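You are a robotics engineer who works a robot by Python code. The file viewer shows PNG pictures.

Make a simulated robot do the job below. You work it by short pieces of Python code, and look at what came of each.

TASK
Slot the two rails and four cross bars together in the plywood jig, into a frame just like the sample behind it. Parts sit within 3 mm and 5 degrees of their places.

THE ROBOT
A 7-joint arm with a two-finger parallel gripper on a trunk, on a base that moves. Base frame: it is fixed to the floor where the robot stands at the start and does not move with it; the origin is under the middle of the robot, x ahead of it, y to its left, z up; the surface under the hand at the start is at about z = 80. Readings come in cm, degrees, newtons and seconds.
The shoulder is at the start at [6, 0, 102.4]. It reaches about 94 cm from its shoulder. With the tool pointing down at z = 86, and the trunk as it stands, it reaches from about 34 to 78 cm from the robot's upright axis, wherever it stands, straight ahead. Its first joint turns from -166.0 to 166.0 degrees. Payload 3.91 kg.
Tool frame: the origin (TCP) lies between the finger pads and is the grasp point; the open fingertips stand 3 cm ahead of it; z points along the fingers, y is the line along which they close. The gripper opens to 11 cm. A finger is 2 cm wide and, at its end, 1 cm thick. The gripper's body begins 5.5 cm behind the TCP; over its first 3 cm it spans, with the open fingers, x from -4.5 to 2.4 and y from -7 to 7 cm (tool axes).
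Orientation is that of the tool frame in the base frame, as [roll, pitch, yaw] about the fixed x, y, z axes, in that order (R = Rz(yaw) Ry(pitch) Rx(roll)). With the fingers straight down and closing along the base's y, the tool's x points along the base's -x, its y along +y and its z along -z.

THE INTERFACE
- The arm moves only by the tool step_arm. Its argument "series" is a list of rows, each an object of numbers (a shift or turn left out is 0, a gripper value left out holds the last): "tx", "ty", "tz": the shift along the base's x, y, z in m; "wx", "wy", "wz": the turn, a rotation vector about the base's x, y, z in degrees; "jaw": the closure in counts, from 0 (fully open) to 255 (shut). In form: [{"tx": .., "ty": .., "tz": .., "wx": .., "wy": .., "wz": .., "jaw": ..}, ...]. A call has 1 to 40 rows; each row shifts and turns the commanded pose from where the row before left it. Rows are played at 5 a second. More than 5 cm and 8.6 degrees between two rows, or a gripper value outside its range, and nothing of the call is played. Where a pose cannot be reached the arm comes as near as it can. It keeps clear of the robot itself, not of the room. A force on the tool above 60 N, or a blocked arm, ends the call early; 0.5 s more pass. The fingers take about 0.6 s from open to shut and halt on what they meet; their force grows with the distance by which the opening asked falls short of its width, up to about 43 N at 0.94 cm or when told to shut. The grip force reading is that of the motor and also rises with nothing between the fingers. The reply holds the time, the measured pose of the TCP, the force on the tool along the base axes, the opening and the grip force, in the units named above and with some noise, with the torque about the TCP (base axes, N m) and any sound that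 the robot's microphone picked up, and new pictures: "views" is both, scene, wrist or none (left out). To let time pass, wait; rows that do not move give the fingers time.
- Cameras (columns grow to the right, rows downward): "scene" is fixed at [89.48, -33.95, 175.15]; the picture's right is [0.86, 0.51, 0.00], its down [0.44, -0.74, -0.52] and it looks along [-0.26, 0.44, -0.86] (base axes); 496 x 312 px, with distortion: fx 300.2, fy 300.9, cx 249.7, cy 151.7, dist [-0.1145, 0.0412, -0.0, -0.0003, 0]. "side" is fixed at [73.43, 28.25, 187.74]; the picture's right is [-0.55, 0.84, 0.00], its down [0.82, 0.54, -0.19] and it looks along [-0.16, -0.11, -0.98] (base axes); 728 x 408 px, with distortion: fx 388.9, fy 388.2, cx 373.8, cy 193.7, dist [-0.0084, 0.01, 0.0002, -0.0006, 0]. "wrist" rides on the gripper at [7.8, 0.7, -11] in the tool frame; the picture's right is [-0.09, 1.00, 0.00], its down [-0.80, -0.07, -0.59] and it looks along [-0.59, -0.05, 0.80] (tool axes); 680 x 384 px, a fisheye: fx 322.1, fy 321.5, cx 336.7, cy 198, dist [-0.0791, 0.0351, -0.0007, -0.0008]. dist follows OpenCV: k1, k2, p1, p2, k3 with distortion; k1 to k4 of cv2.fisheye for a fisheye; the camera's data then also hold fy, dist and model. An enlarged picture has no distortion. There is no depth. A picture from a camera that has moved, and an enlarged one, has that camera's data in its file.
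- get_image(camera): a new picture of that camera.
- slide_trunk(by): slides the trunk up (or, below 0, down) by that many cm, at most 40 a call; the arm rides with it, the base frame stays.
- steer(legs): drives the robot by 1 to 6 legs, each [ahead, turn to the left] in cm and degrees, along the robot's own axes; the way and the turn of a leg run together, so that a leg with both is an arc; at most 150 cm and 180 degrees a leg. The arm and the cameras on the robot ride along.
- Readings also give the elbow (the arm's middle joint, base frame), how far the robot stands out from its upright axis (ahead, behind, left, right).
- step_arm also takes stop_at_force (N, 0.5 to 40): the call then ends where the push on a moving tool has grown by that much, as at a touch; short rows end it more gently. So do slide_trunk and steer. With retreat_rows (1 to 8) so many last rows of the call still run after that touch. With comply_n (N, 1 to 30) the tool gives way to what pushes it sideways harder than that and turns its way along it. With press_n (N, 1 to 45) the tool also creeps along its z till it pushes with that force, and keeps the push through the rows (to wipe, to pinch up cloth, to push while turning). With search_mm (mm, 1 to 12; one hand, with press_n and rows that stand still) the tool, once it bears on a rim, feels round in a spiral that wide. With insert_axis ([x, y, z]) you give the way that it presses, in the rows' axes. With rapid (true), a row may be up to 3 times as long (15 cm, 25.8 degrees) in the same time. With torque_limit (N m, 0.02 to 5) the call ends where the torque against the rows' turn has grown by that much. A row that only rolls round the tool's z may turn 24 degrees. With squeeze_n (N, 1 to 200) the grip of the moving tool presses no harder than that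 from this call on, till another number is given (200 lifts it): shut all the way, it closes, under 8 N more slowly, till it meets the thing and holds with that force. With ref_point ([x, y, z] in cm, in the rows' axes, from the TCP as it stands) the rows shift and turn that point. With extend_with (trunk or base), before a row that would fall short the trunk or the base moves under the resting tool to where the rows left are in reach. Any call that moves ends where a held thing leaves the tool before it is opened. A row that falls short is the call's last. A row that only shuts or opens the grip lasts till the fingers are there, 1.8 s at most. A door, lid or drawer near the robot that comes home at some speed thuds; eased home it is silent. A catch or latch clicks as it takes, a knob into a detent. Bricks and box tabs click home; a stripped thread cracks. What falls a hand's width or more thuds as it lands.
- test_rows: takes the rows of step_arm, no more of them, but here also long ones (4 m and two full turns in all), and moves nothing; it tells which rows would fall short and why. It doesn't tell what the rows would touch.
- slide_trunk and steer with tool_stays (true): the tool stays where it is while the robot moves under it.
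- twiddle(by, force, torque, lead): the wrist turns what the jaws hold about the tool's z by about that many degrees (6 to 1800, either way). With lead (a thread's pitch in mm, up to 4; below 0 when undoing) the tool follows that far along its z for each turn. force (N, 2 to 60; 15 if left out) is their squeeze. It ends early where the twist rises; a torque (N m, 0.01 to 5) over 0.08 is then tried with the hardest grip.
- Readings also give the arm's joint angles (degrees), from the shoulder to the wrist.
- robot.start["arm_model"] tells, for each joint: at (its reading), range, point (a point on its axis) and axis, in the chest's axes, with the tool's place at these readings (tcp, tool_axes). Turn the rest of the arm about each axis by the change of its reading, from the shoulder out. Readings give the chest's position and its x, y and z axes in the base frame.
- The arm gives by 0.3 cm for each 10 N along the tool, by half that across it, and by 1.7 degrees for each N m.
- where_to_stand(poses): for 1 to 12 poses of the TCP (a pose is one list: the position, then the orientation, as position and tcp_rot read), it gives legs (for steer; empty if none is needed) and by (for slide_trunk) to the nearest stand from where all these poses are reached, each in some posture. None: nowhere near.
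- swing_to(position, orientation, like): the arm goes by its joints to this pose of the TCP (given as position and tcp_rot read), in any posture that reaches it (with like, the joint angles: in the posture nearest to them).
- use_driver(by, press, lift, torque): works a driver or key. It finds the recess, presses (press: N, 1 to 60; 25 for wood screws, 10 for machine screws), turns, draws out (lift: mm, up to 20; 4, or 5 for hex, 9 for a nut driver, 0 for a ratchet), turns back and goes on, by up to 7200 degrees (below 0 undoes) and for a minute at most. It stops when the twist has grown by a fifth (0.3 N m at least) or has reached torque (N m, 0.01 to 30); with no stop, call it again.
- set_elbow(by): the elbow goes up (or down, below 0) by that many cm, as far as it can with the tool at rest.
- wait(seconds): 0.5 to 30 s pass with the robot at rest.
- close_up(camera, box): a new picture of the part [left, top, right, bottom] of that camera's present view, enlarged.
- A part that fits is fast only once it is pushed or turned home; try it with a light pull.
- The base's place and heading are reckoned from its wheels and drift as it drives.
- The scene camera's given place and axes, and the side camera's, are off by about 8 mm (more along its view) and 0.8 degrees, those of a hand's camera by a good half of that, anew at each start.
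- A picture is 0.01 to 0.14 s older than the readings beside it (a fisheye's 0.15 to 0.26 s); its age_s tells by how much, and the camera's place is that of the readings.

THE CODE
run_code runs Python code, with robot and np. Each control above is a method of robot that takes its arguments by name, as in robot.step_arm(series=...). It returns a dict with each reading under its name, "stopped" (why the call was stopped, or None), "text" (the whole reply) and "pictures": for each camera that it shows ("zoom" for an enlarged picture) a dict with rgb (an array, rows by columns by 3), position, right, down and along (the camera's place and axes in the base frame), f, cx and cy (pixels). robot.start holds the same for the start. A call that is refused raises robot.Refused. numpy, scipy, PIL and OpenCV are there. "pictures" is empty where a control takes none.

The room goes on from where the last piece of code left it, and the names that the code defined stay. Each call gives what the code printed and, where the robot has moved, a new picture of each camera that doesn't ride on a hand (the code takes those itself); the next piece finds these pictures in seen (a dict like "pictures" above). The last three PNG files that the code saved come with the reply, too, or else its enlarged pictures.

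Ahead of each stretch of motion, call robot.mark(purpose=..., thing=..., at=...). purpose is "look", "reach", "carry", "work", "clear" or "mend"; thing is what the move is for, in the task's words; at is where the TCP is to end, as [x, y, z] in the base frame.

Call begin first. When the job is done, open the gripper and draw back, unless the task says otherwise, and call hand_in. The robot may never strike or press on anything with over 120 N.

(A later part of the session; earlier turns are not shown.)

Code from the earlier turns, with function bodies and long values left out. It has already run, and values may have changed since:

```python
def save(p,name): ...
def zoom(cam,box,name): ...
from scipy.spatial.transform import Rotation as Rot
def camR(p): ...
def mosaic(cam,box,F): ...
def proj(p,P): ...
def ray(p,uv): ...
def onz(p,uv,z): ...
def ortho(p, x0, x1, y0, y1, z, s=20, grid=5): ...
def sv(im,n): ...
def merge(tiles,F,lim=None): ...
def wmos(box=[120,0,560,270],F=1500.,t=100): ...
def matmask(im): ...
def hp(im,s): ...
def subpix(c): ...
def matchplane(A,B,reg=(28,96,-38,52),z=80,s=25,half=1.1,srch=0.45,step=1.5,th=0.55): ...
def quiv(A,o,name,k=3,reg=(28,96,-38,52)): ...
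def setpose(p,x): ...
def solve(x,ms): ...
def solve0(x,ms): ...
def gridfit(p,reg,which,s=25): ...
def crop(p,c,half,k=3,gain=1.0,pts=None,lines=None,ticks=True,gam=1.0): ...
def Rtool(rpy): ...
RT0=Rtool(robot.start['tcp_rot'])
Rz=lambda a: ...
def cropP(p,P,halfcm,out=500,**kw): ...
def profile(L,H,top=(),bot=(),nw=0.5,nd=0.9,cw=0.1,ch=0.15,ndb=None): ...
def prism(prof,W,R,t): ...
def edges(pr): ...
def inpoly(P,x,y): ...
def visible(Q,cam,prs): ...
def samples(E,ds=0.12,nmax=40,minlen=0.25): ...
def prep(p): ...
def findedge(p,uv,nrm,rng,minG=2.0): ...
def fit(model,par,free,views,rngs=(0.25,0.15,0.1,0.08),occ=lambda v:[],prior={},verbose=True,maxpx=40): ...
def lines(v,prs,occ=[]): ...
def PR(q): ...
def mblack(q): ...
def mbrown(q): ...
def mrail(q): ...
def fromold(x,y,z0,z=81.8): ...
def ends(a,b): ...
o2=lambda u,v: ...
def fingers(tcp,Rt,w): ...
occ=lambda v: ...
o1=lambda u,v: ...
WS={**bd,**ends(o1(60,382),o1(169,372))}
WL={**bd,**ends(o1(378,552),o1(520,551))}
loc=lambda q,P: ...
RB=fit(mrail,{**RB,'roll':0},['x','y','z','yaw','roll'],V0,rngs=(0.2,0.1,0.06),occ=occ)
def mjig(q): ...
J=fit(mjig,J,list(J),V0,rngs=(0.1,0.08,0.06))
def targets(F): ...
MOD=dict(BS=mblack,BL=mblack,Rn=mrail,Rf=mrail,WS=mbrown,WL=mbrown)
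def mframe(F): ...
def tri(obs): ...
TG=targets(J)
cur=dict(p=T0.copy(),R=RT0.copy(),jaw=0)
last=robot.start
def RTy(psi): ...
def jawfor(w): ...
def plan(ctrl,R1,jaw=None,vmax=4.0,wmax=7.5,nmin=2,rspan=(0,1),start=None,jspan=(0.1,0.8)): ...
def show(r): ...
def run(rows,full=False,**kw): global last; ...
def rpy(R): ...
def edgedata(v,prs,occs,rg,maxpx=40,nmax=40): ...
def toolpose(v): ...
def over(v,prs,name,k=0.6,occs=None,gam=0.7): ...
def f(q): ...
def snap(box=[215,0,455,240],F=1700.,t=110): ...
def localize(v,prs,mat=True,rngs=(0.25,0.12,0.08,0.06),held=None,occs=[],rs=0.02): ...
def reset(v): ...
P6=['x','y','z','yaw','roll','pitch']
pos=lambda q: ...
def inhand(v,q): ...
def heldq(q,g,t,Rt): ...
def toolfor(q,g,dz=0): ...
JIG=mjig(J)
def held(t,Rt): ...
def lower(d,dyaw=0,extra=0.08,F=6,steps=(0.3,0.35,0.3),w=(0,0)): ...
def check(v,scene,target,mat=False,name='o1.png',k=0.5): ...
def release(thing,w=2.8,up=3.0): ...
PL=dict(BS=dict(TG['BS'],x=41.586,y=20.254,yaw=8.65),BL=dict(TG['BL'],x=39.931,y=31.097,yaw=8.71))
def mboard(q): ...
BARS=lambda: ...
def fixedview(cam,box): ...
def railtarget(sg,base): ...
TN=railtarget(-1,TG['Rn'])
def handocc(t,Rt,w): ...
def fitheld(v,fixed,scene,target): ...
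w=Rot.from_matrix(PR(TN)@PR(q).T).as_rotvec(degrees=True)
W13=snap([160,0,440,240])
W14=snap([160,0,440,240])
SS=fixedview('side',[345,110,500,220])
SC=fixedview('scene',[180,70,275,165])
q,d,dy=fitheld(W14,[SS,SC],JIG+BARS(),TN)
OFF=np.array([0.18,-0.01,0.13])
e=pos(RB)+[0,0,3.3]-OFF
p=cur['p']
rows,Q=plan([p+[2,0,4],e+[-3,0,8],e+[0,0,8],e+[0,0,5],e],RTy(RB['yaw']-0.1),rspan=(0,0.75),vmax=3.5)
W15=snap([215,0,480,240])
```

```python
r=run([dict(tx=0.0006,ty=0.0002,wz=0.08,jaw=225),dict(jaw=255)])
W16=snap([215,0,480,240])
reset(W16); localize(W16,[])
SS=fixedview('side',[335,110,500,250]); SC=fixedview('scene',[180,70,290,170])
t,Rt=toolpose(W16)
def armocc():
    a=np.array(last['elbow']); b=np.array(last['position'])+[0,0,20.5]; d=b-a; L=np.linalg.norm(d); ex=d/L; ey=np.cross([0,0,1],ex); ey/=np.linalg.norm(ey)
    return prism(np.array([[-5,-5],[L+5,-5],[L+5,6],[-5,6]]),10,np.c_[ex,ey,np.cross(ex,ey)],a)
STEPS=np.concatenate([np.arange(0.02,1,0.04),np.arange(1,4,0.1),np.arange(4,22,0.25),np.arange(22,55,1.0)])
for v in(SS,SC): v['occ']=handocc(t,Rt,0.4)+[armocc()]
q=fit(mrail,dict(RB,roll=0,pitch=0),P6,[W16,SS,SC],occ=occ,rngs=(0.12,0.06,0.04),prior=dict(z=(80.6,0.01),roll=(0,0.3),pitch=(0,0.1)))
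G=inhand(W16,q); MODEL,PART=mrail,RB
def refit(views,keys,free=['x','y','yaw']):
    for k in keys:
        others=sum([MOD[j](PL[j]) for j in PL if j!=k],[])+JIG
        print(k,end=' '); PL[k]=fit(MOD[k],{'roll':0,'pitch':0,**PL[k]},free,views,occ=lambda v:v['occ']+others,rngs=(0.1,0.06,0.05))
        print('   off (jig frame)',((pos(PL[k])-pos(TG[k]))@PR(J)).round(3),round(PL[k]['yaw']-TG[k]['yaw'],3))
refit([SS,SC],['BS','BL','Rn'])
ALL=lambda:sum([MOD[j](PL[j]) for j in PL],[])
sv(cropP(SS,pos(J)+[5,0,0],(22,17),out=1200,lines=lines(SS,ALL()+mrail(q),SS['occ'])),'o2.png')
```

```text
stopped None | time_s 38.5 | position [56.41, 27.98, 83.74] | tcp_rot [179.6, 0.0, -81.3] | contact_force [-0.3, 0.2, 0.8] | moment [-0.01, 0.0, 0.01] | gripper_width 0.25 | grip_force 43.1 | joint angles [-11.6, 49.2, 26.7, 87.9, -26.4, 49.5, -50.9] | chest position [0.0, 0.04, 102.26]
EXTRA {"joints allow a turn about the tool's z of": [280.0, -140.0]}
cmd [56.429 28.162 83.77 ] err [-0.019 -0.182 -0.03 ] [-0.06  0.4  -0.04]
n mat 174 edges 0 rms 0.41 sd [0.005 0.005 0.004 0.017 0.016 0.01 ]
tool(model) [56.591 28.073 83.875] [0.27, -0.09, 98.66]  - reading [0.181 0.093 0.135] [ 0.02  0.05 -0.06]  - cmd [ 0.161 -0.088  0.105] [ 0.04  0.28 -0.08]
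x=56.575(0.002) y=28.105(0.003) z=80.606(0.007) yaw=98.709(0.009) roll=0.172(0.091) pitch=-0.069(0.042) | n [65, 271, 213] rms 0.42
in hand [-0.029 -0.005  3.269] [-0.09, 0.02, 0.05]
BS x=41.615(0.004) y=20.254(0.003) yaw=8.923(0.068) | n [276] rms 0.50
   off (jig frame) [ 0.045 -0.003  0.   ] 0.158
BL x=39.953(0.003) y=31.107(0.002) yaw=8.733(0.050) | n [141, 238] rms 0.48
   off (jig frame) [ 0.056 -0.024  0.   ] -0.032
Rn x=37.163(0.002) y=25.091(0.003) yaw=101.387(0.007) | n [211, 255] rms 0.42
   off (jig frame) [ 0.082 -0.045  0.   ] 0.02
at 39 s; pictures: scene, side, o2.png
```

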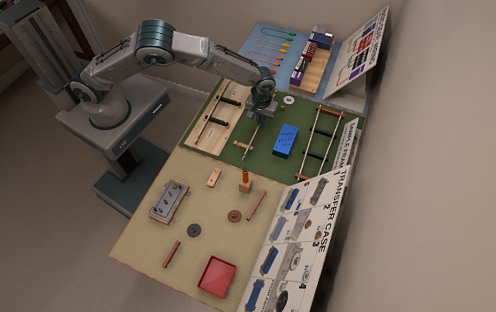

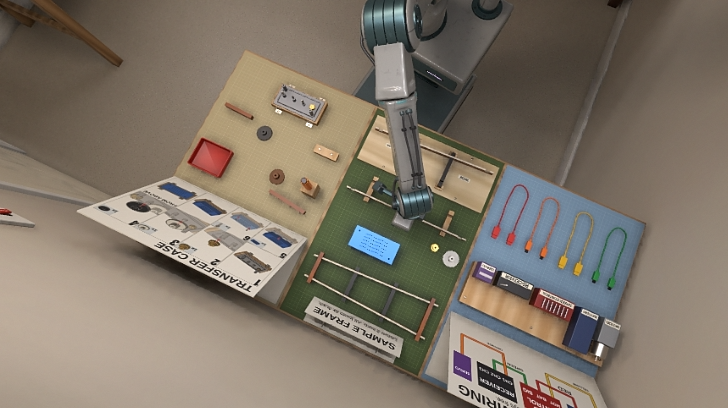

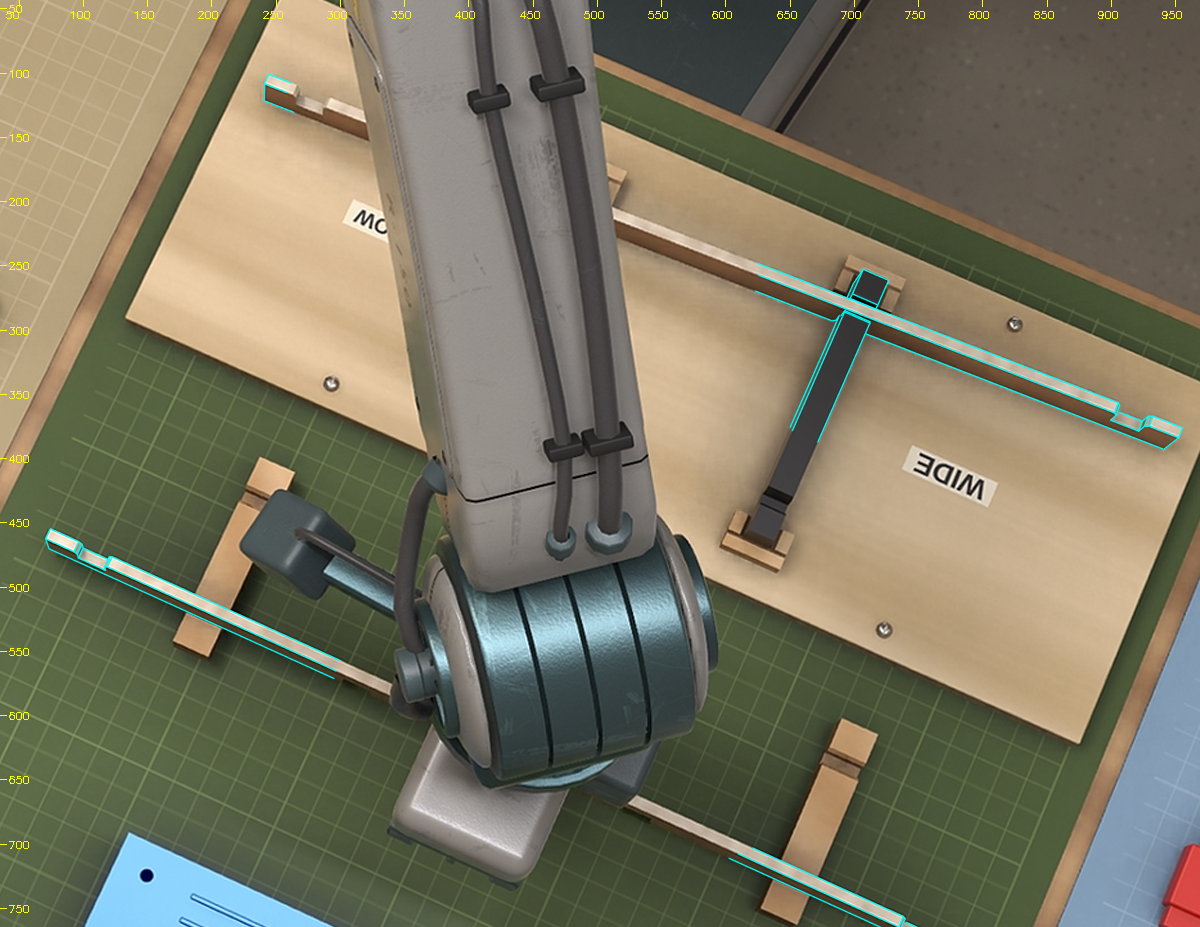

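```python
P=pos(TG['Rf'])+PR(J)@[0.055,-0.025,0]; TF=dict(TG['Rf'],x=P[0],y=P[1])
G['R']=RT0.T@Rot.from_euler('y',0.0,degrees=True).as_matrix()
OFF=np.array([0.15,-0.04,0.13])
tg,Rg=toolfor(TF,G)
robot.mark(purpose='carry',thing='second rail',at=(tg-OFF).round(2).tolist())
e=tg-OFF+[0,0,2.1]; p=cur['p']+[0,0,1.2]
rows,Q=plan([p+[0,0,5],p+[0,0,6],e+[0,0,4],e+[0,0,3],e],Rg,rspan=(0.2,0.85),vmax=3.0,start=dict(cur,p=p))
r=run([dict(tz=0.004),dict(tz=0.008)]+rows+[{},{}])
W17=snap([250,0,530,240])
SS=fixedview('side',[335,125,490,235]); SC=fixedview('scene',[190,70,285,165])
reset(W17); localize(W17,JIG+ALL(),mat=False,held=held)
q,d,dy=fitheld(W17,[SS,SC],JIG+ALL(),TF)
over(W17,mrail(q)+JIG+ALL(),'o1.png',k=0.45)
```

```text
stopped None | time_s 41.0 | position [44.3, 26.03, 86.12] | tcp_rot [179.9, 0.0, -83.7] | contact_force [-0.1, 0.3, 0.2] | moment [0.01, -0.02, 0.0] | gripper_width 0.31 | grip_force 26.8 | joint angles [-12.4, 34.1, 27.6, 113.2, -24.6, 38.4, -41.0] | chest position [-0.02, 0.04, 102.26]
EXTRA {'mean force': [-0.33, -0.21, -0.42], "joints allow a turn about the tool's z of": [290.0, -160.0]}
cmd [44.295 26.244 86.139] err [ 0.005 -0.214 -0.019] [-0.01  0.1   0.14]
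n mat 0 edges 785 rms 0.45 sd [0.005 0.004 0.004 0.014 0.017 0.007]
tool(model) [44.503 26.173 86.18 ] [0.12, -0.07, 96.39]  - reading [0.203 0.143 0.06 ] [ 0.01 -0.01 -0.07]  - cmd [ 0.208 -0.071  0.042] [0.06 0.13 0.23]
pred [44.497 26.206 82.912] 96.393 -0.071
x=44.489(0.002) y=26.173(0.003) z=82.994(0.007) yaw=96.396(0.011) roll=-0.038(0.082) pitch=-0.050(0.035) | n [65, 296, 244] rms 0.42
in hand [2.000e-03 7.000e-03 3.186e+00] [-0.16, 0.02, 0.0]
to go [-0.042  0.06  -2.094] -0.233
at 41 s; pictures: scene, side, o1.png
```

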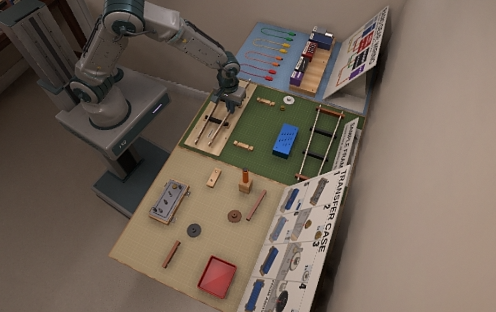

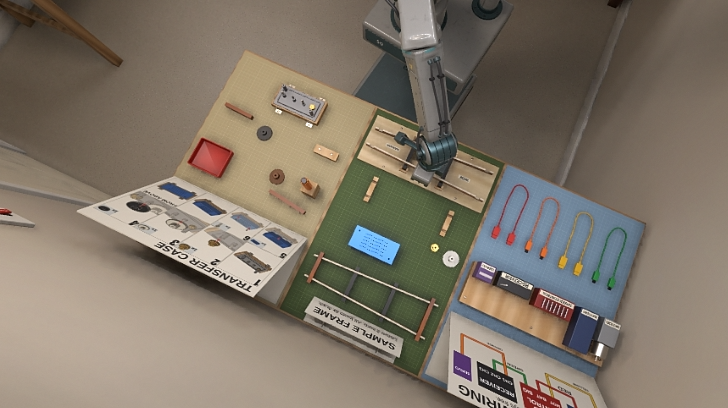

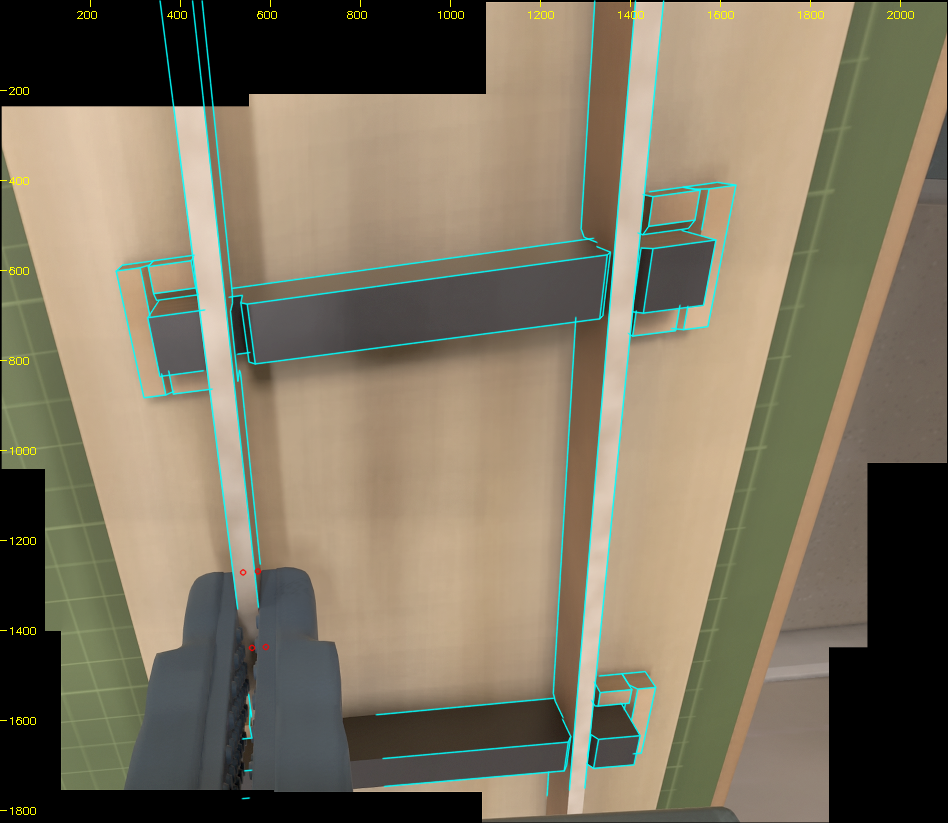

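```python
r=run([dict(tx=-0.0004,ty=0.0004,wz=-0.2,tz=-0.0025),dict(tz=-0.004),dict(tz=-0.0035),dict(tz=-0.0025),dict(tz=-0.0025),dict(tz=-0.0025),dict(tz=-0.002),dict(tz=-0.002),dict(tz=-0.0015),{},{}],stop_at_force=10)
W18=snap([250,0,530,240])
SS=fixedview('side',[335,125,490,235]); SC=fixedview('scene',[190,70,285,165])
reset(W18); localize(W18,JIG,mat=False,held=held,occs=ALL())
q,d,dy=fitheld(W18,[SS,SC],JIG+ALL(),TF)
over(W18,mrail(q)+JIG+ALL(),'o1.png',k=0.4)
```

```text
stopped None | time_s 43.4 | position [44.26, 26.24, 84.01] | tcp_rot [-180.0, 0.2, -84.1] | contact_force [-1.1, -0.3, 4.4] | moment [-0.02, -0.01, 0.04] | gripper_width 0.31 | grip_force 26.5 | joint angles [-13.9, 36.4, 25.9, 113.4, -26.1, 35.9, -39.1] | chest position [-0.03, 0.03, 102.26]
EXTRA {'mean force': [-0.83, -0.58, 4.99], "joints allow a turn about the tool's z of": [290.0, -160.0]}
cmd [44.255 26.284 83.839] err [ 0.005 -0.044  0.171] [ 0.2   0.02 -0.06]
n mat 0 edges 307 rms 0.56 sd [0.005 0.004 0.004 0.017 0.019 0.01 ]
tool(model) [44.45  26.241 84.158] [-0.0, -0.1, 95.94]  - reading [0.19  0.001 0.148] [ 0.01  0.01 -0.06]  - cmd [ 0.195 -0.043  0.319] [ 0.1   0.01 -0.02]
pred [44.452 26.276 80.889] 95.944 -0.103
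x=44.455(0.002) y=26.280(0.003) z=80.895(0.006) yaw=95.965(0.010) roll=-0.086(0.086) pitch=-0.099(0.031) | n [57, 294, 236] rms 0.40
in hand [-0.033 -0.008  3.263] [-0.08, 0.0, 0.02]
to go [-0.008 -0.046  0.005] 0.197
at 43 s; pictures: scene, side, o1.png
```

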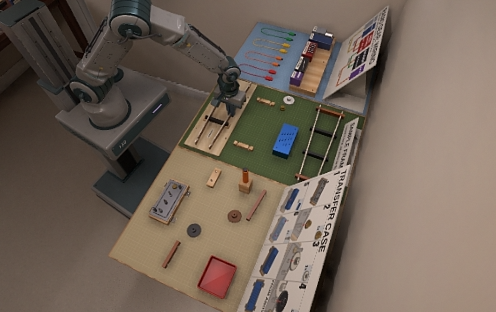

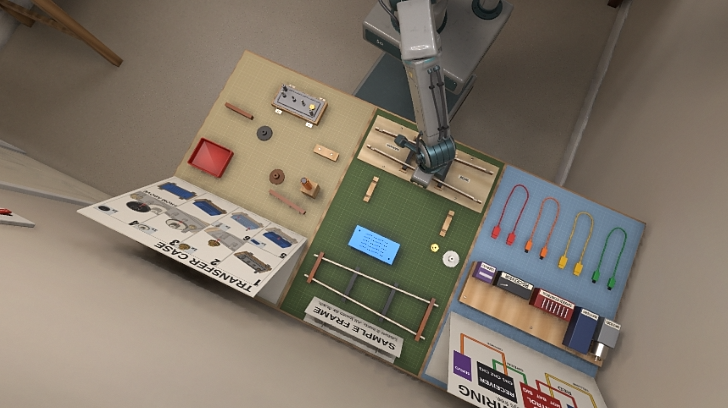

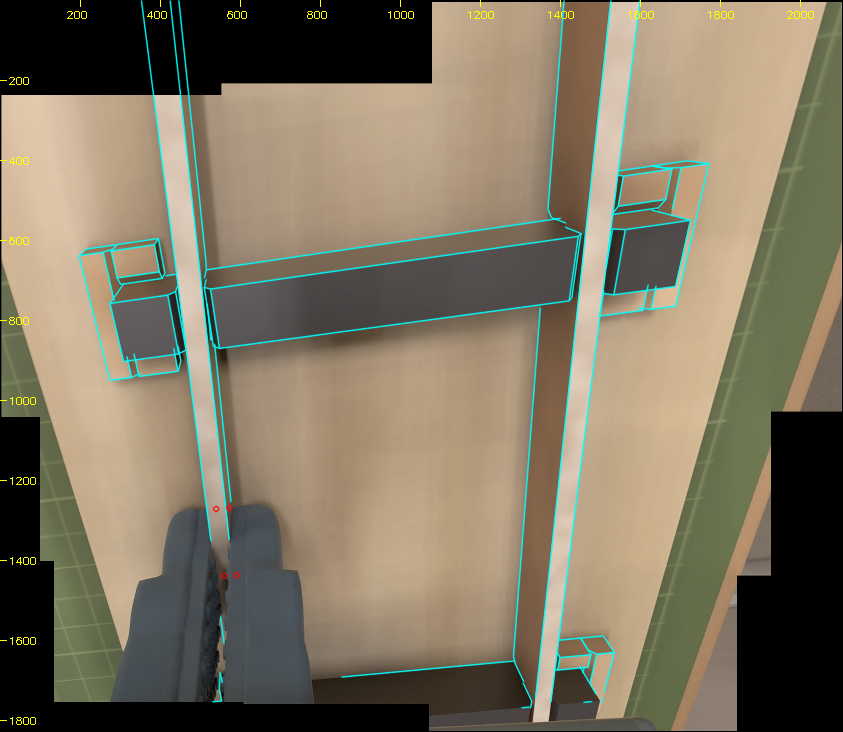

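```python
PL['Rf']=dict(q,z=80.9,roll=0,pitch=0)
r=release('second rail',w=2.8,up=3.5)
OFF=np.array([0.17,-0.03,0.13])
e=pos(WS)+[0,0,3.4]-OFF; p=cur['p']
robot.mark(purpose='reach',thing='short brown cross bar',at=e.round(2).tolist())
rows,Q=plan([p+[0,-3,8],e+[-4,12,15],e+[0,0,14],e+[0,0,8],e],RTy(WS['yaw']),rspan=(0,0.75),vmax=4.8)
print(Q.round(1).tolist()); print(robot.test_rows(series=rows)['text'])
r=run(rows+[{}])
W19=snap([215,0,455,240])
reset(W19); localize(W19,mbrown(WS)); g=inhand(W19,WS); over(W19,mbrown(WS),'o1.png',k=0.4)
```

```text
stopped None | time_s 45.2 | position [44.24, 26.3, 87.34] | tcp_rot [-180.0, 0.1, -84.0] | contact_force [0.0, -0.5, 0.8] | moment [-0.02, -0.05, 0.01] | gripper_width 2.79 | grip_force 0.1 | joint angles [-11.9, 32.7, 28.3, 113.0, -23.5, 39.9, -41.3] | chest position [-0.03, 0.03, 102.26]
EXTRA {"joints allow a turn about the tool's z of": [290.0, -160.0]}
cmd [44.255 26.284 87.339] err [-0.015  0.016  0.001] [0.1  0.01 0.04]
[[44.3, 26.3, 87.3], [44.3, 26.0, 87.9], [44.5, 24.6, 89.3], [45.0, 21.9, 90.8], [45.8, 18.2, 92.1], [46.8, 14.0, 93.2], [47.8, 9.5, 94.1], [48.9, 5.0, 94.8], [50.0, 0.5, 95.3], [51.2, -4.0, 95.6], [52.3, -8.6, 95.8], [53.5, -13.1, 95.7], [54.7, -17.6, 95.3], [55.9, -22.0, 94.3], [57.0, -25.9, 92.3], [57.6, -27.9, 89.0], [57.7, -28.3, 85.9], [57.7, -28.4, 83.9], [57.7, -28.4, 83.3]]
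every row is in reach
stopped None | time_s 49.3 | position [57.74, -28.48, 83.42] | tcp_rot [-180.0, 0.2, -84.0] | contact_force [0.0, -1.5, 0.3] | moment [0.01, -0.01, 0.0] | gripper_width 2.79 | grip_force 0.1 | joint angles [41.5, 49.8, 19.9, 84.7, -20.1, 49.0, -110.9] | chest position [-0.01, 0.02, 102.26]
EXTRA {"joints allow a turn about the tool's z of": [330.0, -80.0]}
cmd [ 57.736 -28.377  83.27 ] err [ 0.004 -0.103  0.15 ] [0.2  0.02 0.06]
n mat 15 edges 215 rms 0.46 sd [0.005 0.006 0.008 0.019 0.019 0.014]
tool(model) [ 57.946 -28.453  83.419] [0.04, -0.07, 95.96]  - reading [ 0.206  0.027 -0.001] [ 0.    0.   -0.01]  - cmd [ 0.211 -0.077  0.149] [0.07 0.04 0.02]
in hand [-0.046  0.033  3.419] [-0.04, 0.07, -0.02]
at 49 s; pictures: scene, side, o1.png
```

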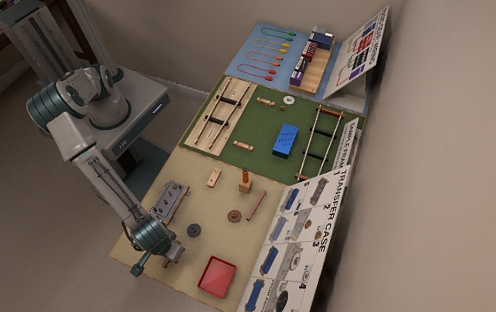

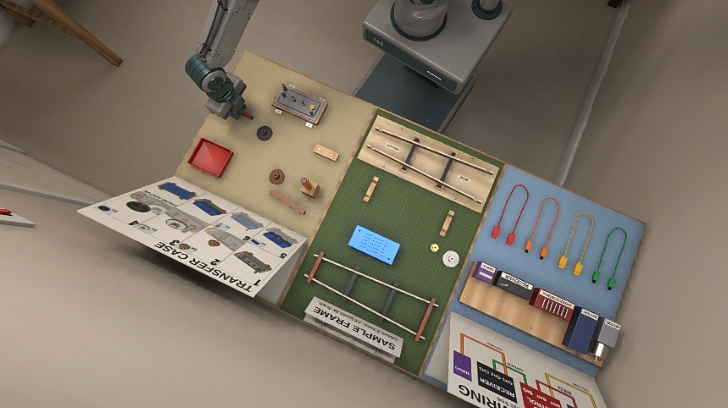

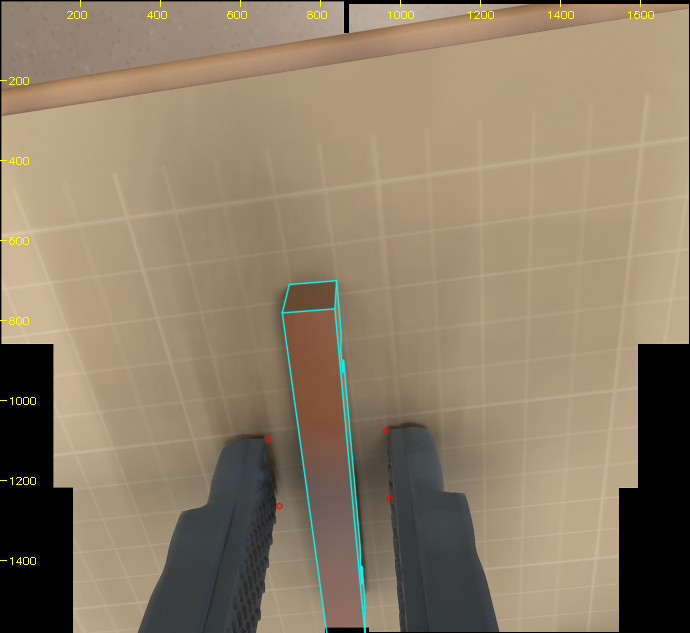

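```python
r=run([dict(jaw=255)])
W20=snap([215,0,455,240])
reset(W20); localize(W20,[])
q=fit(mbrown,dict(WS,roll=0,pitch=0),P6,[W20],occ=occ,rngs=(0.12,0.06,0.04),prior=dict(z=(80,0.01),roll=(0,0.2),pitch=(0,0.1)))
G=inhand(W20,q); MODEL,PART=mbrown,WS
SS=fixedview('side',[345,110,500,220]); SC=fixedview('scene',[180,70,275,165]); SS['occ']=[]; SC['occ']=[]
refit([SS,SC],['BS','BL']); refit([SS,SC],['Rn','Rf'],P6)
def endtarget(k,s):
    a=loc(PL['Rn'],[s,0,1.0]); b=loc(PL['Rf'],[s,0,1.0]); e=ends(a,b); print(k,'span',round(e['L'],3),'bar',TG[k]['S'],'off',((pos(e)-pos(TG[k]))@PR(J))[:2].round(3),round(e['yaw']-J['yaw'],2))
    return dict(TG[k],x=e['x'],y=e['y'],yaw=e['yaw'])
TWS=endtarget('WS',-16.02); TWL=endtarget('WL',16.02)
sv(cropP(SS,pos(J),(21,14),out=1300,lines=lines(SS,ALL())),'o2.png')
```

```text
stopped None | time_s 50.5 | position [57.78, -28.46, 83.37] | tcp_rot [-180.0, 0.2, -84.0] | contact_force [-0.8, 0.1, 0.5] | moment [0.0, -0.01, 0.02] | gripper_width 0.9 | grip_force 28.6 | joint angles [41.5, 49.9, 19.9, 84.6, -20.1, 49.0, -110.9] | chest position [0.0, 0.03, 102.26]
EXTRA {'mean force': [-0.11, -0.23, 0.08], "joints allow a turn about the tool's z of": [330.0, -80.0]}
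cmd [ 57.736 -28.377  83.27 ] err [ 0.044 -0.083  0.1  ] [0.2  0.02 0.06]
n mat 31 edges 0 rms 0.22 sd [0.007 0.007 0.008 0.02  0.018 0.017]
tool(model) [ 57.964 -28.484  83.372] [0.05, -0.08, 95.98]  - reading [ 0.184 -0.024  0.002] [-0.   -0.01  0.01]  - cmd [ 0.228 -0.107  0.102] [0.07 0.06 0.05]
x=57.960(0.003) y=-28.413(0.005) z=80.005(0.010) yaw=95.913(0.044) roll=0.082(0.103) pitch=0.008(0.086) | n [123] rms 0.31
in hand [-0.066 -0.007  3.367] [0.03, 0.09, -0.07]
BS x=41.627(0.003) y=20.256(0.002) yaw=8.910(0.036) | n [264, 240] rms 0.61
   off (jig frame) [ 0.057 -0.003  0.   ] 0.145
BL x=39.950(0.003) y=31.128(0.002) yaw=8.754(0.031) | n [264, 241] rms 0.56
   off (jig frame) [ 0.057 -0.003  0.   ] -0.011
Rn x=37.173(0.004) y=25.093(0.003) z=80.907(0.008) yaw=101.339(0.010) roll=-0.176(0.093) pitch=-0.087(0.026) | n [383, 375] rms 0.44
   off (jig frame) [ 0.092 -0.043  0.007] -0.028
Rf x=44.467(0.003) y=26.282(0.003) z=80.898(0.008) yaw=95.965(0.009) roll=-0.084(0.091) pitch=-0.086(0.028) | n [378, 378] rms 0.45
   off (jig frame) [ 0.082  0.02  -0.002] -0.197
WS span 5.89 bar 5.96 off [ 0.053 -0.016] 0.65
WL span 8.894 bar 8.84 off [ 0.116 -0.011] 0.39
at 51 s; pictures: scene, side, o2.png
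```

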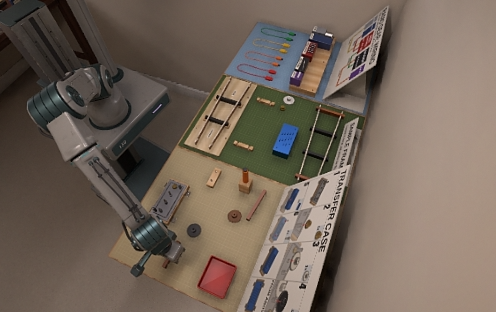

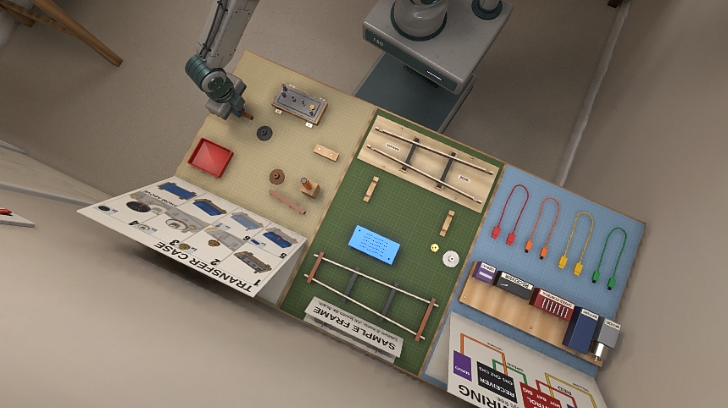

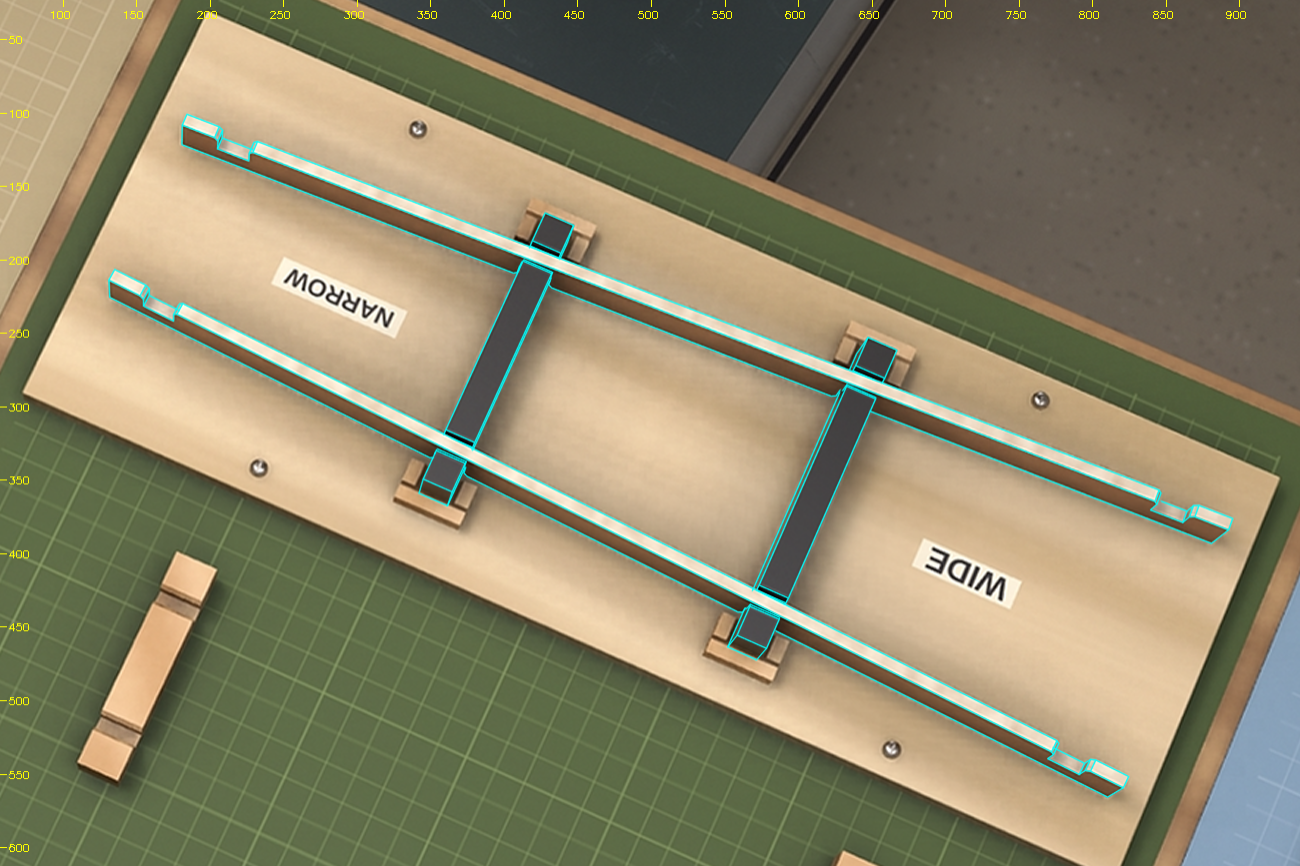

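```python
TWS['yaw']=J['yaw']+0.45
G['R']=RT0.T@Rot.from_euler('y',0.08,degrees=True).as_matrix()
OFF=np.array([0.14,-0.03,0.14])
tg,Rg=toolfor(TWS,G)
robot.mark(purpose='carry',thing='short brown cross bar',at=(tg-OFF).round(2).tolist())
e=tg-OFF+[0,0,2.1]; p=cur['p']
rows,Q=plan([p+[0,0,10],p+[0,0,15],e+[0,0,10],e+[0,0,6],e],Rg,rspan=(0.08,0.92),vmax=4.5,wmax=8.4)
print(Q.round(1).tolist())
r=run(rows+[{},{}])
W21=snap([250,0,530,240])
SS=fixedview('side',[345,110,500,220]); SC=fixedview('scene',[175,100,260,165])
reset(W21); localize(W21,JIG+ALL(),mat=False,held=held)
q,d,dy=fitheld(W21,[SS,SC],JIG+ALL(),TWS)
over(W21,mbrown(q)+JIG+ALL(),'o1.png',k=0.45)
sv(cropP(SC,pos(TWS)+[0,0,2],7,out=700,lines=lines(SC,mbrown(q),SC['occ'])),'o2.png')
```

```text
[[57.7, -28.4, 83.3], [57.7, -28.4, 83.9], [57.7, -28.3, 85.9], [57.5, -27.7, 88.9], [56.6, -25.5, 91.7], [55.3, -22.0, 93.5], [53.8, -18.2, 94.5], [52.4, -14.4, 94.9], [50.9, -10.5, 95.1], [49.4, -6.6, 95.0], [47.9, -2.8, 94.6], [46.4, 1.0, 93.9], [45.0, 4.8, 92.9], [43.8, 7.9, 91.2], [43.1, 9.6, 88.8], [43.0, 9.9, 86.9], [43.0, 9.9, 86.2]]
stopped None | time_s 54.2 | position [43.12, 9.88, 86.13] | tcp_rot [-179.9, -0.1, -170.5] | contact_force [-0.3, 0.4, -0.2] | moment [-0.02, 0.01, -0.01] | gripper_width 0.9 | grip_force 28.4 | joint angles [-5.8, 23.7, 10.4, 128.3, -8.8, 28.7, 13.6] | chest position [-0.01, 0.04, 102.26]
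EXTRA {'mean force': [0.0, 0.01, -0.36], "joints allow a turn about the tool's z of": [230.0, -240.0]}
cmd [43.014  9.891 86.227] err [ 0.106 -0.011 -0.097] [-0.13  0.16  0.29]
n mat 0 edges 639 rms 0.56 sd [0.005 0.006 0.005 0.018 0.016 0.011]
tool(model) [43.3    9.851 86.28 ] [-0.09, 0.12, 9.4]  - reading [ 0.18  -0.029  0.15 ] [ 0.05 -0.01 -0.06]  - cmd [ 0.286 -0.04   0.053] [-0.12  0.18  0.18]
pred [43.36   9.849 82.912] 9.399 0.198
x=43.370(0.005) y=9.839(0.003) z=82.902(0.007) yaw=9.236(0.029) roll=-0.154(0.115) pitch=0.226(0.116) | n [117, 87, 109] rms 0.48
in hand [-0.074 -0.018  3.378] [-0.07, 0.11, -0.16]
to go [-0.145  0.027 -2.002] -0.021
at 54 s; pictures: scene, side, o1.png, o2.png
```

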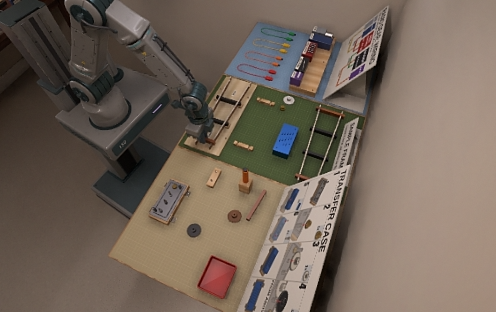

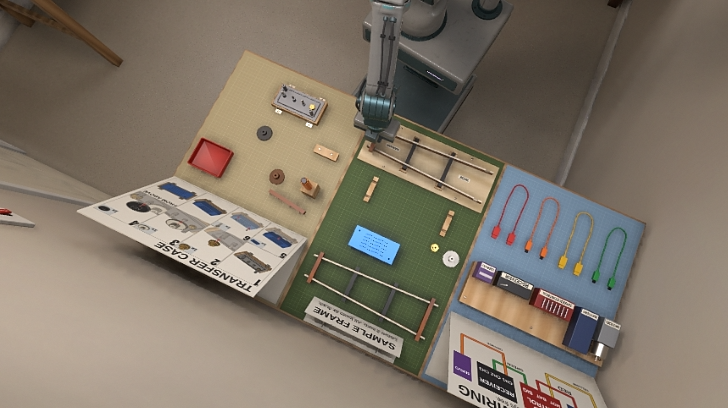

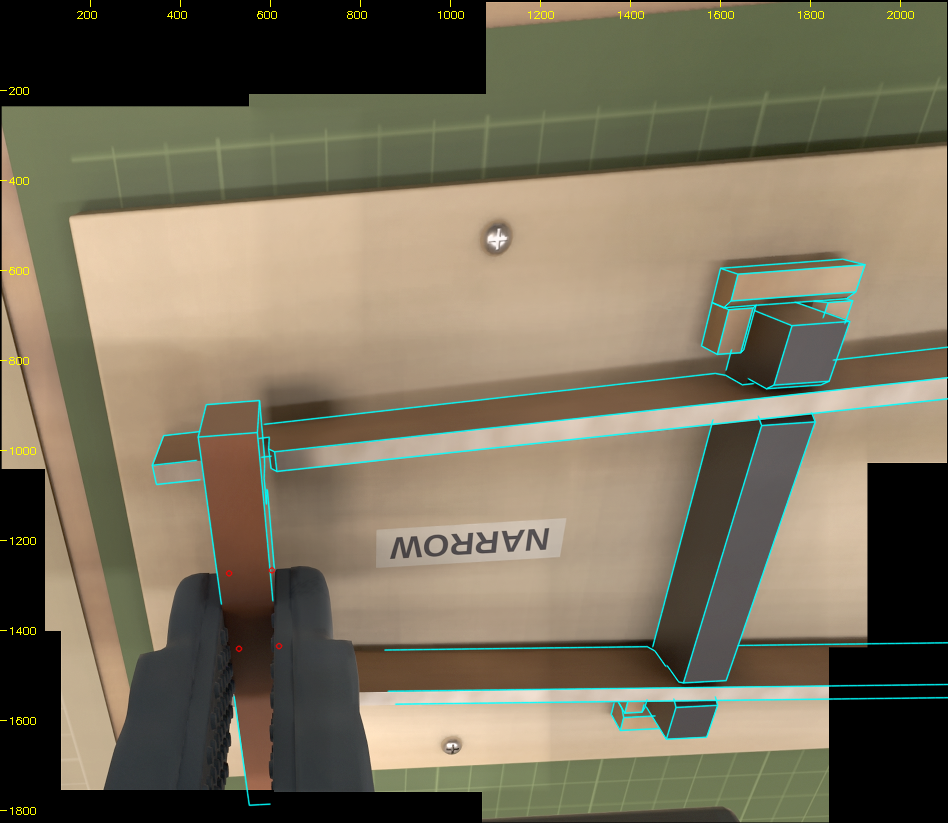

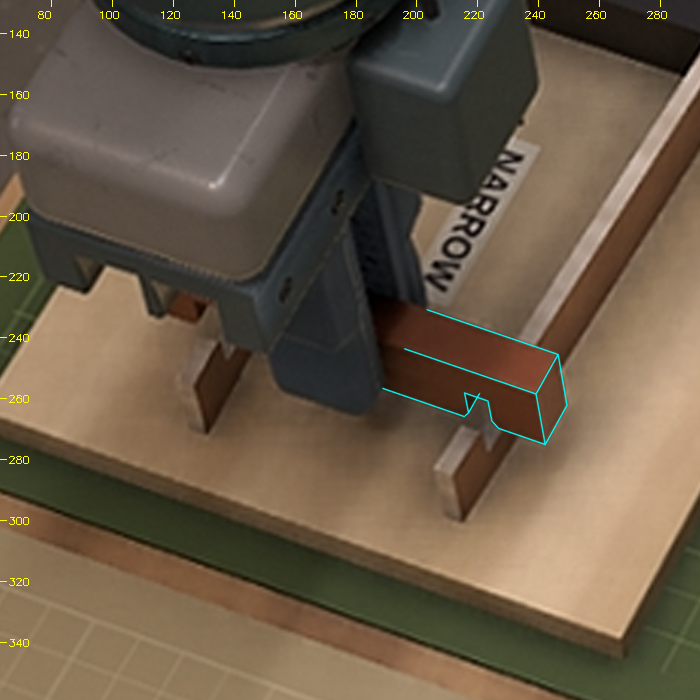

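```python
r=run([dict(tx=-0.0012,ty=0.0002,wy=-0.1,tz=-0.002),dict(tz=-0.0035),dict(tz=-0.0035),{},{}],stop_at_force=4)
W22=snap([250,0,530,240])
SC=fixedview('scene',[175,100,260,165])
reset(W22); localize(W22,JIG+ALL(),mat=False,held=held)
q,d,dy=fitheld(W22,[SC],JIG+ALL(),TWS)
sv(cropP(SC,pos(TWS)+[0,0,2],7,out=600,lines=lines(SC,mbrown(q),SC['occ'])),'o2.png')
```

```text
stopped None | time_s 55.4 | position [42.86, 9.85, 85.49] | tcp_rot [-179.9, -0.1, -170.5] | contact_force [0.7, -0.2, -0.2] | moment [-0.04, -0.01, -0.01] | gripper_width 0.9 | grip_force 28.3 | joint angles [-6.2, 24.6, 10.0, 128.8, -9.2, 27.3, 14.1] | chest position [0.0, 0.04, 102.26]
EXTRA {'mean force': [0.03, 0.3, -0.45], "joints allow a turn about the tool's z of": [230.0, -240.0]}
cmd [42.894  9.911 85.327] err [-0.034 -0.061  0.163] [-0.13  0.26  0.28]
n mat 0 edges 631 rms 0.61 sd [0.005 0.006 0.005 0.018 0.016 0.011]
tool(model) [43.127  9.884 85.497] [-0.15, 0.15, 9.37]  - reading [0.267 0.034 0.007] [ 0.06 -0.02 -0.05]  - cmd [ 0.233 -0.027  0.169] [-0.18  0.3   0.15]
pred [43.186  9.878 82.129] 9.368 0.231
x=43.193(0.006) y=9.882(0.003) z=82.117(0.008) yaw=9.314(0.033) roll=0.029(0.105) pitch=0.308(0.129) | n [123, 109] rms 0.40
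in hand [-0.073 -0.004  3.379] [0.18, 0.16, -0.05]
to go [ 0.033 -0.016 -1.217] -0.099
at 55 s; pictures: scene, side, o2.png
```

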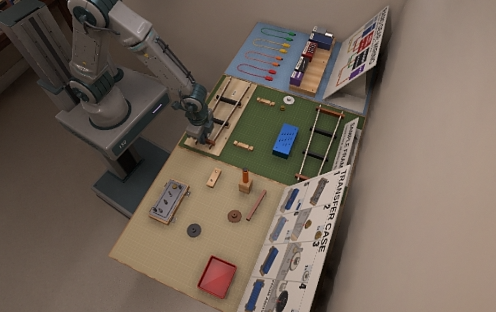

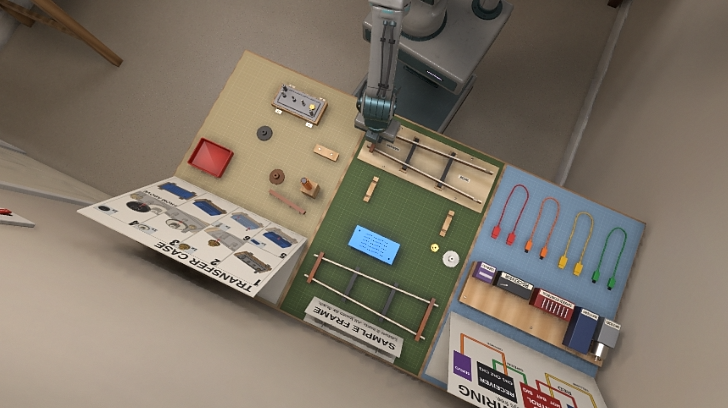

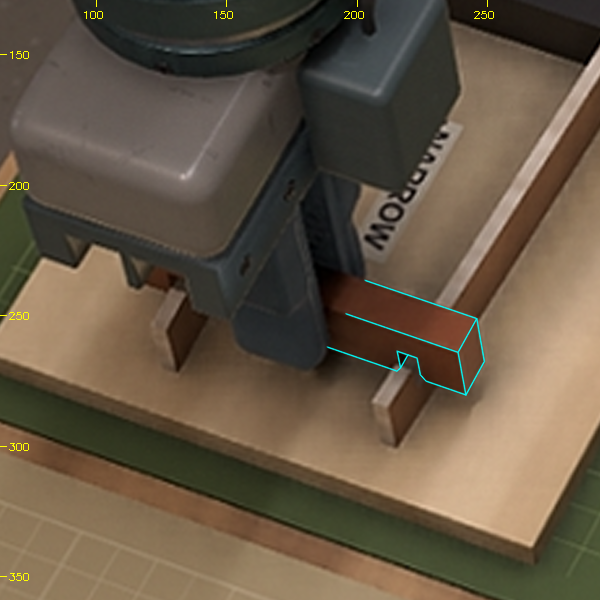

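```python
r=run([dict(tx=0.0001,wz=-0.08,wy=-0.1,tz=-0.002),dict(tz=-0.0025),dict(tz=-0.0025),dict(tz=-0.0025),dict(tz=-0.0025),dict(tz=-0.0018),{},{}],stop_at_force=10)
W23=snap([250,0,530,240])
SC=fixedview('scene',[175,100,260,165])
reset(W23); localize(W23,JIG+BARS(),mat=False,held=held,occs=mrail(PL['Rn'])+mrail(PL['Rf']))
q,d,dy=fitheld(W23,[SC],JIG+ALL(),TWS)
sv(cropP(SC,pos(TWS)+[0,0,2],7,out=600),'o2.png')
over(W23,mbrown(q)+JIG+ALL(),'o1.png',k=0.4)
```

```text
stopped None | time_s 57.2 | position [42.92, 9.87, 84.1] | tcp_rot [179.9, 0.0, -170.6] | contact_force [-0.1, -1.4, 5.6] | moment [-0.04, 0.21, 0.01] | gripper_width 0.9 | grip_force 28.8 | joint angles [-6.6, 26.3, 9.4, 129.2, -9.7, 25.0, 14.5] | chest position [-0.03, 0.03, 102.26]
EXTRA {'mean force': [0.29, -0.37, 5.02], "joints allow a turn about the tool's z of": [230.0, -240.0]}
cmd [42.904  9.911 83.947] err [ 0.016 -0.041  0.153] [0.09 0.3  0.27]
n mat 0 edges 399 rms 0.48 sd [0.005 0.006 0.007 0.02  0.018 0.015]
tool(model) [43.099  9.857 84.217] [0.26, -0.15, 9.41]  - reading [ 0.179 -0.013  0.117] [-0.   -0.02  0.02]  - cmd [ 0.195 -0.054  0.27 ] [0.26 0.17 0.28]
pred [43.172  9.877 80.85 ] 9.41 -0.074
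x=43.162(0.006) y=9.877(0.003) z=80.877(0.009) yaw=9.313(0.035) roll=0.353(0.113) pitch=0.094(0.138) | n [111, 90] rms 0.40
in hand [-0.056 -0.005  3.341] [0.1, 0.25, -0.1]
to go [ 0.063 -0.012  0.023] -0.098
at 57 s; pictures: scene, side, o2.png, o1.png
```

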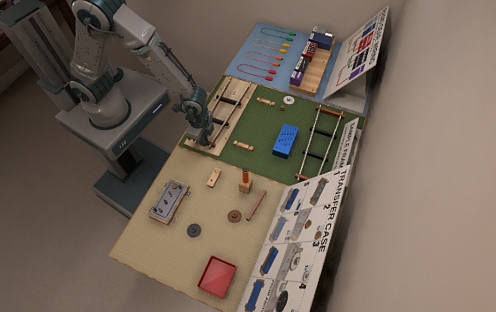

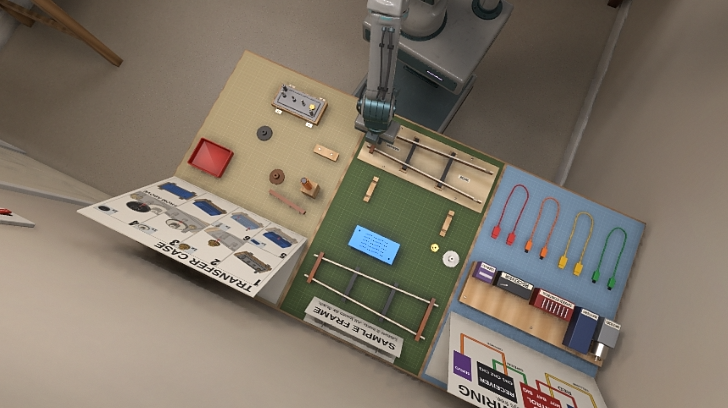

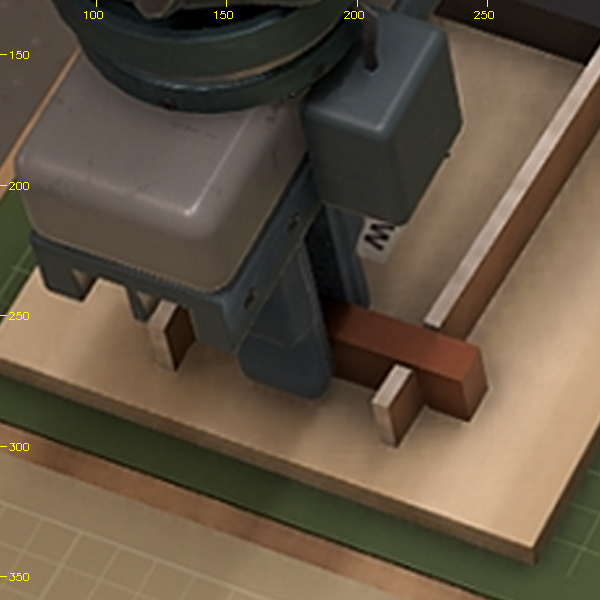

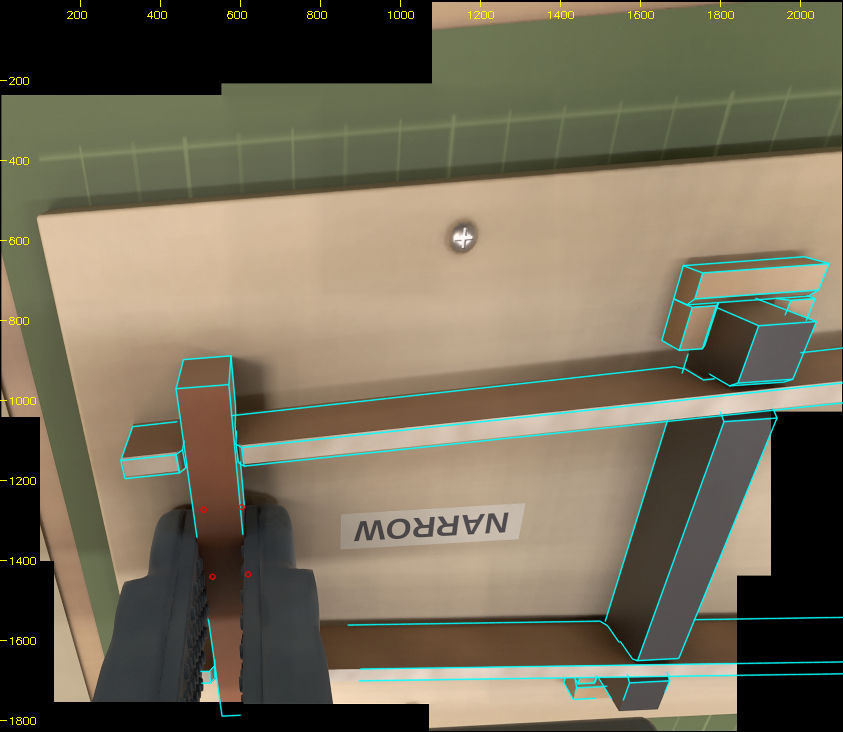

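```python
PL['WS']=dict(q,z=80.9,roll=0,pitch=0)
t,Rt=toolpose(W23)
BOX=[((-2.4,2.4),(-7,7),(-10.5,-5.5)),((-5.6,-2.4),(-1.8,1.8),(-11.5,-7)),((6.3,11),(-1,3),(-14.5,-9.5)),((-1.1,1.1),(-3.4,3.4),(-5.5,3)),((-4.5,4.5),(-4.5,4.5),(-26,-10.5))]
def boxes(t,Rt,B=BOX): return [prism(np.array([[x[0],z[0]],[x[1],z[0]],[x[1],z[1]],[x[0],z[1]]],float),y[1]-y[0],Rt,t+Rt@[0,np.mean(y),0]) for x,y,z in B]
SC=fixedview('scene',[160,80,250,165]); SS=fixedview('side',[330,85,451,165])
L=lambda v:[(proj(v,e[0]),proj(v,e[1])) for b in boxes(t,Rt,BOX[:3]) for e in edges(b)]
sv(np.hstack([cropP(v,t+[0,0,7],12,out=650,lines=L(v)) for v in(SC,SS)]),'o1.png')
ang=np.linspace(0,2*np.pi,16)
DRV=np.array([[65.53+rr*np.cos(a),2.64+rr*np.sin(a),z] for z,rr in [(z,1.15) for z in np.linspace(84,93.2,20)]+[(z,2.9) for z in np.linspace(80,84.8,8)] for a in ang])
def clearance(p0,R0,rows,extra=[]):
    p=p0.copy();R=R0.copy();out=[]
    for q in rows:
        m=99
        for k in range(4):
            p=p+25*np.array([q.get(a,0) for a in('tx','ty','tz')]); R=Rot.from_rotvec([q.get(a,0)/4 for a in('wx','wy','wz')],degrees=True).as_matrix()@R
            D=(DRV-(p+OFF))@R
            for b in BOX+extra:
                b=np.array(b); m=min(m,np.linalg.norm(np.maximum(0,np.maximum(b[:,0]-D,D-b[:,1])),axis=1).min())
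        out.append((*p.round(1).tolist(),round(float(m),1)))
    return out
OFF=np.array([0.2,-0.04,0.1])
eWL=loc(WL,[-1.7,0,3.4])-OFF; p=cur['p']+[0,0,3.5]; st=dict(cur,p=p,jaw=jawfor(2.8))
rowsA,Q=plan([p+[1,0,10],eWL+[-14,2,23],eWL+[0,-1.5,21],eWL+[0,0,18],eWL+[0,0,13],eWL+[0,0,8],eWL],RTy(WL['yaw']-180),rspan=(0.0,0.68),vmax=4.0,wmax=8.4,start=st)
print(clearance(p,cur['R'],rowsA)); print(robot.test_rows(series=[dict(tz=0.035)]+rowsA)['text'])
```

```text
[(42.9, 9.9, 87.8, 16.7), (43.2, 9.8, 88.9, 16.6), (43.7, 9.5, 90.5, 16.3), (44.7, 8.9, 92.4, 15.9), (46.3, 8.0, 94.4, 15.5), (48.3, 6.8, 96.3, 14.8), (50.5, 5.6, 98.0, 12.3), (53.0, 4.3, 99.4, 9.5), (55.5, 3.0, 100.5, 7.2), (58.2, 1.7, 101.4, 5.9), (61.0, 0.5, 101.9, 5.7), (63.9, -0.7, 102.0, 5.8), (66.7, -1.7, 101.5, 5.8), (69.3, -2.4, 100.0, 5.0), (70.9, -2.7, 97.5, 4.0), (71.6, -2.7, 94.4, 3.9), (71.7, -2.7, 91.5, 4.1), (71.8, -2.7, 88.8, 2.3), (71.8, -2.7, 86.5, 2.0), (71.8, -2.7, 84.7, 2.0), (71.8, -2.7, 83.7, 1.4), (71.8, -2.7, 83.3, 1.2)]
every row is in reach
at 57 s; pictures: scene, side, o1.png
```

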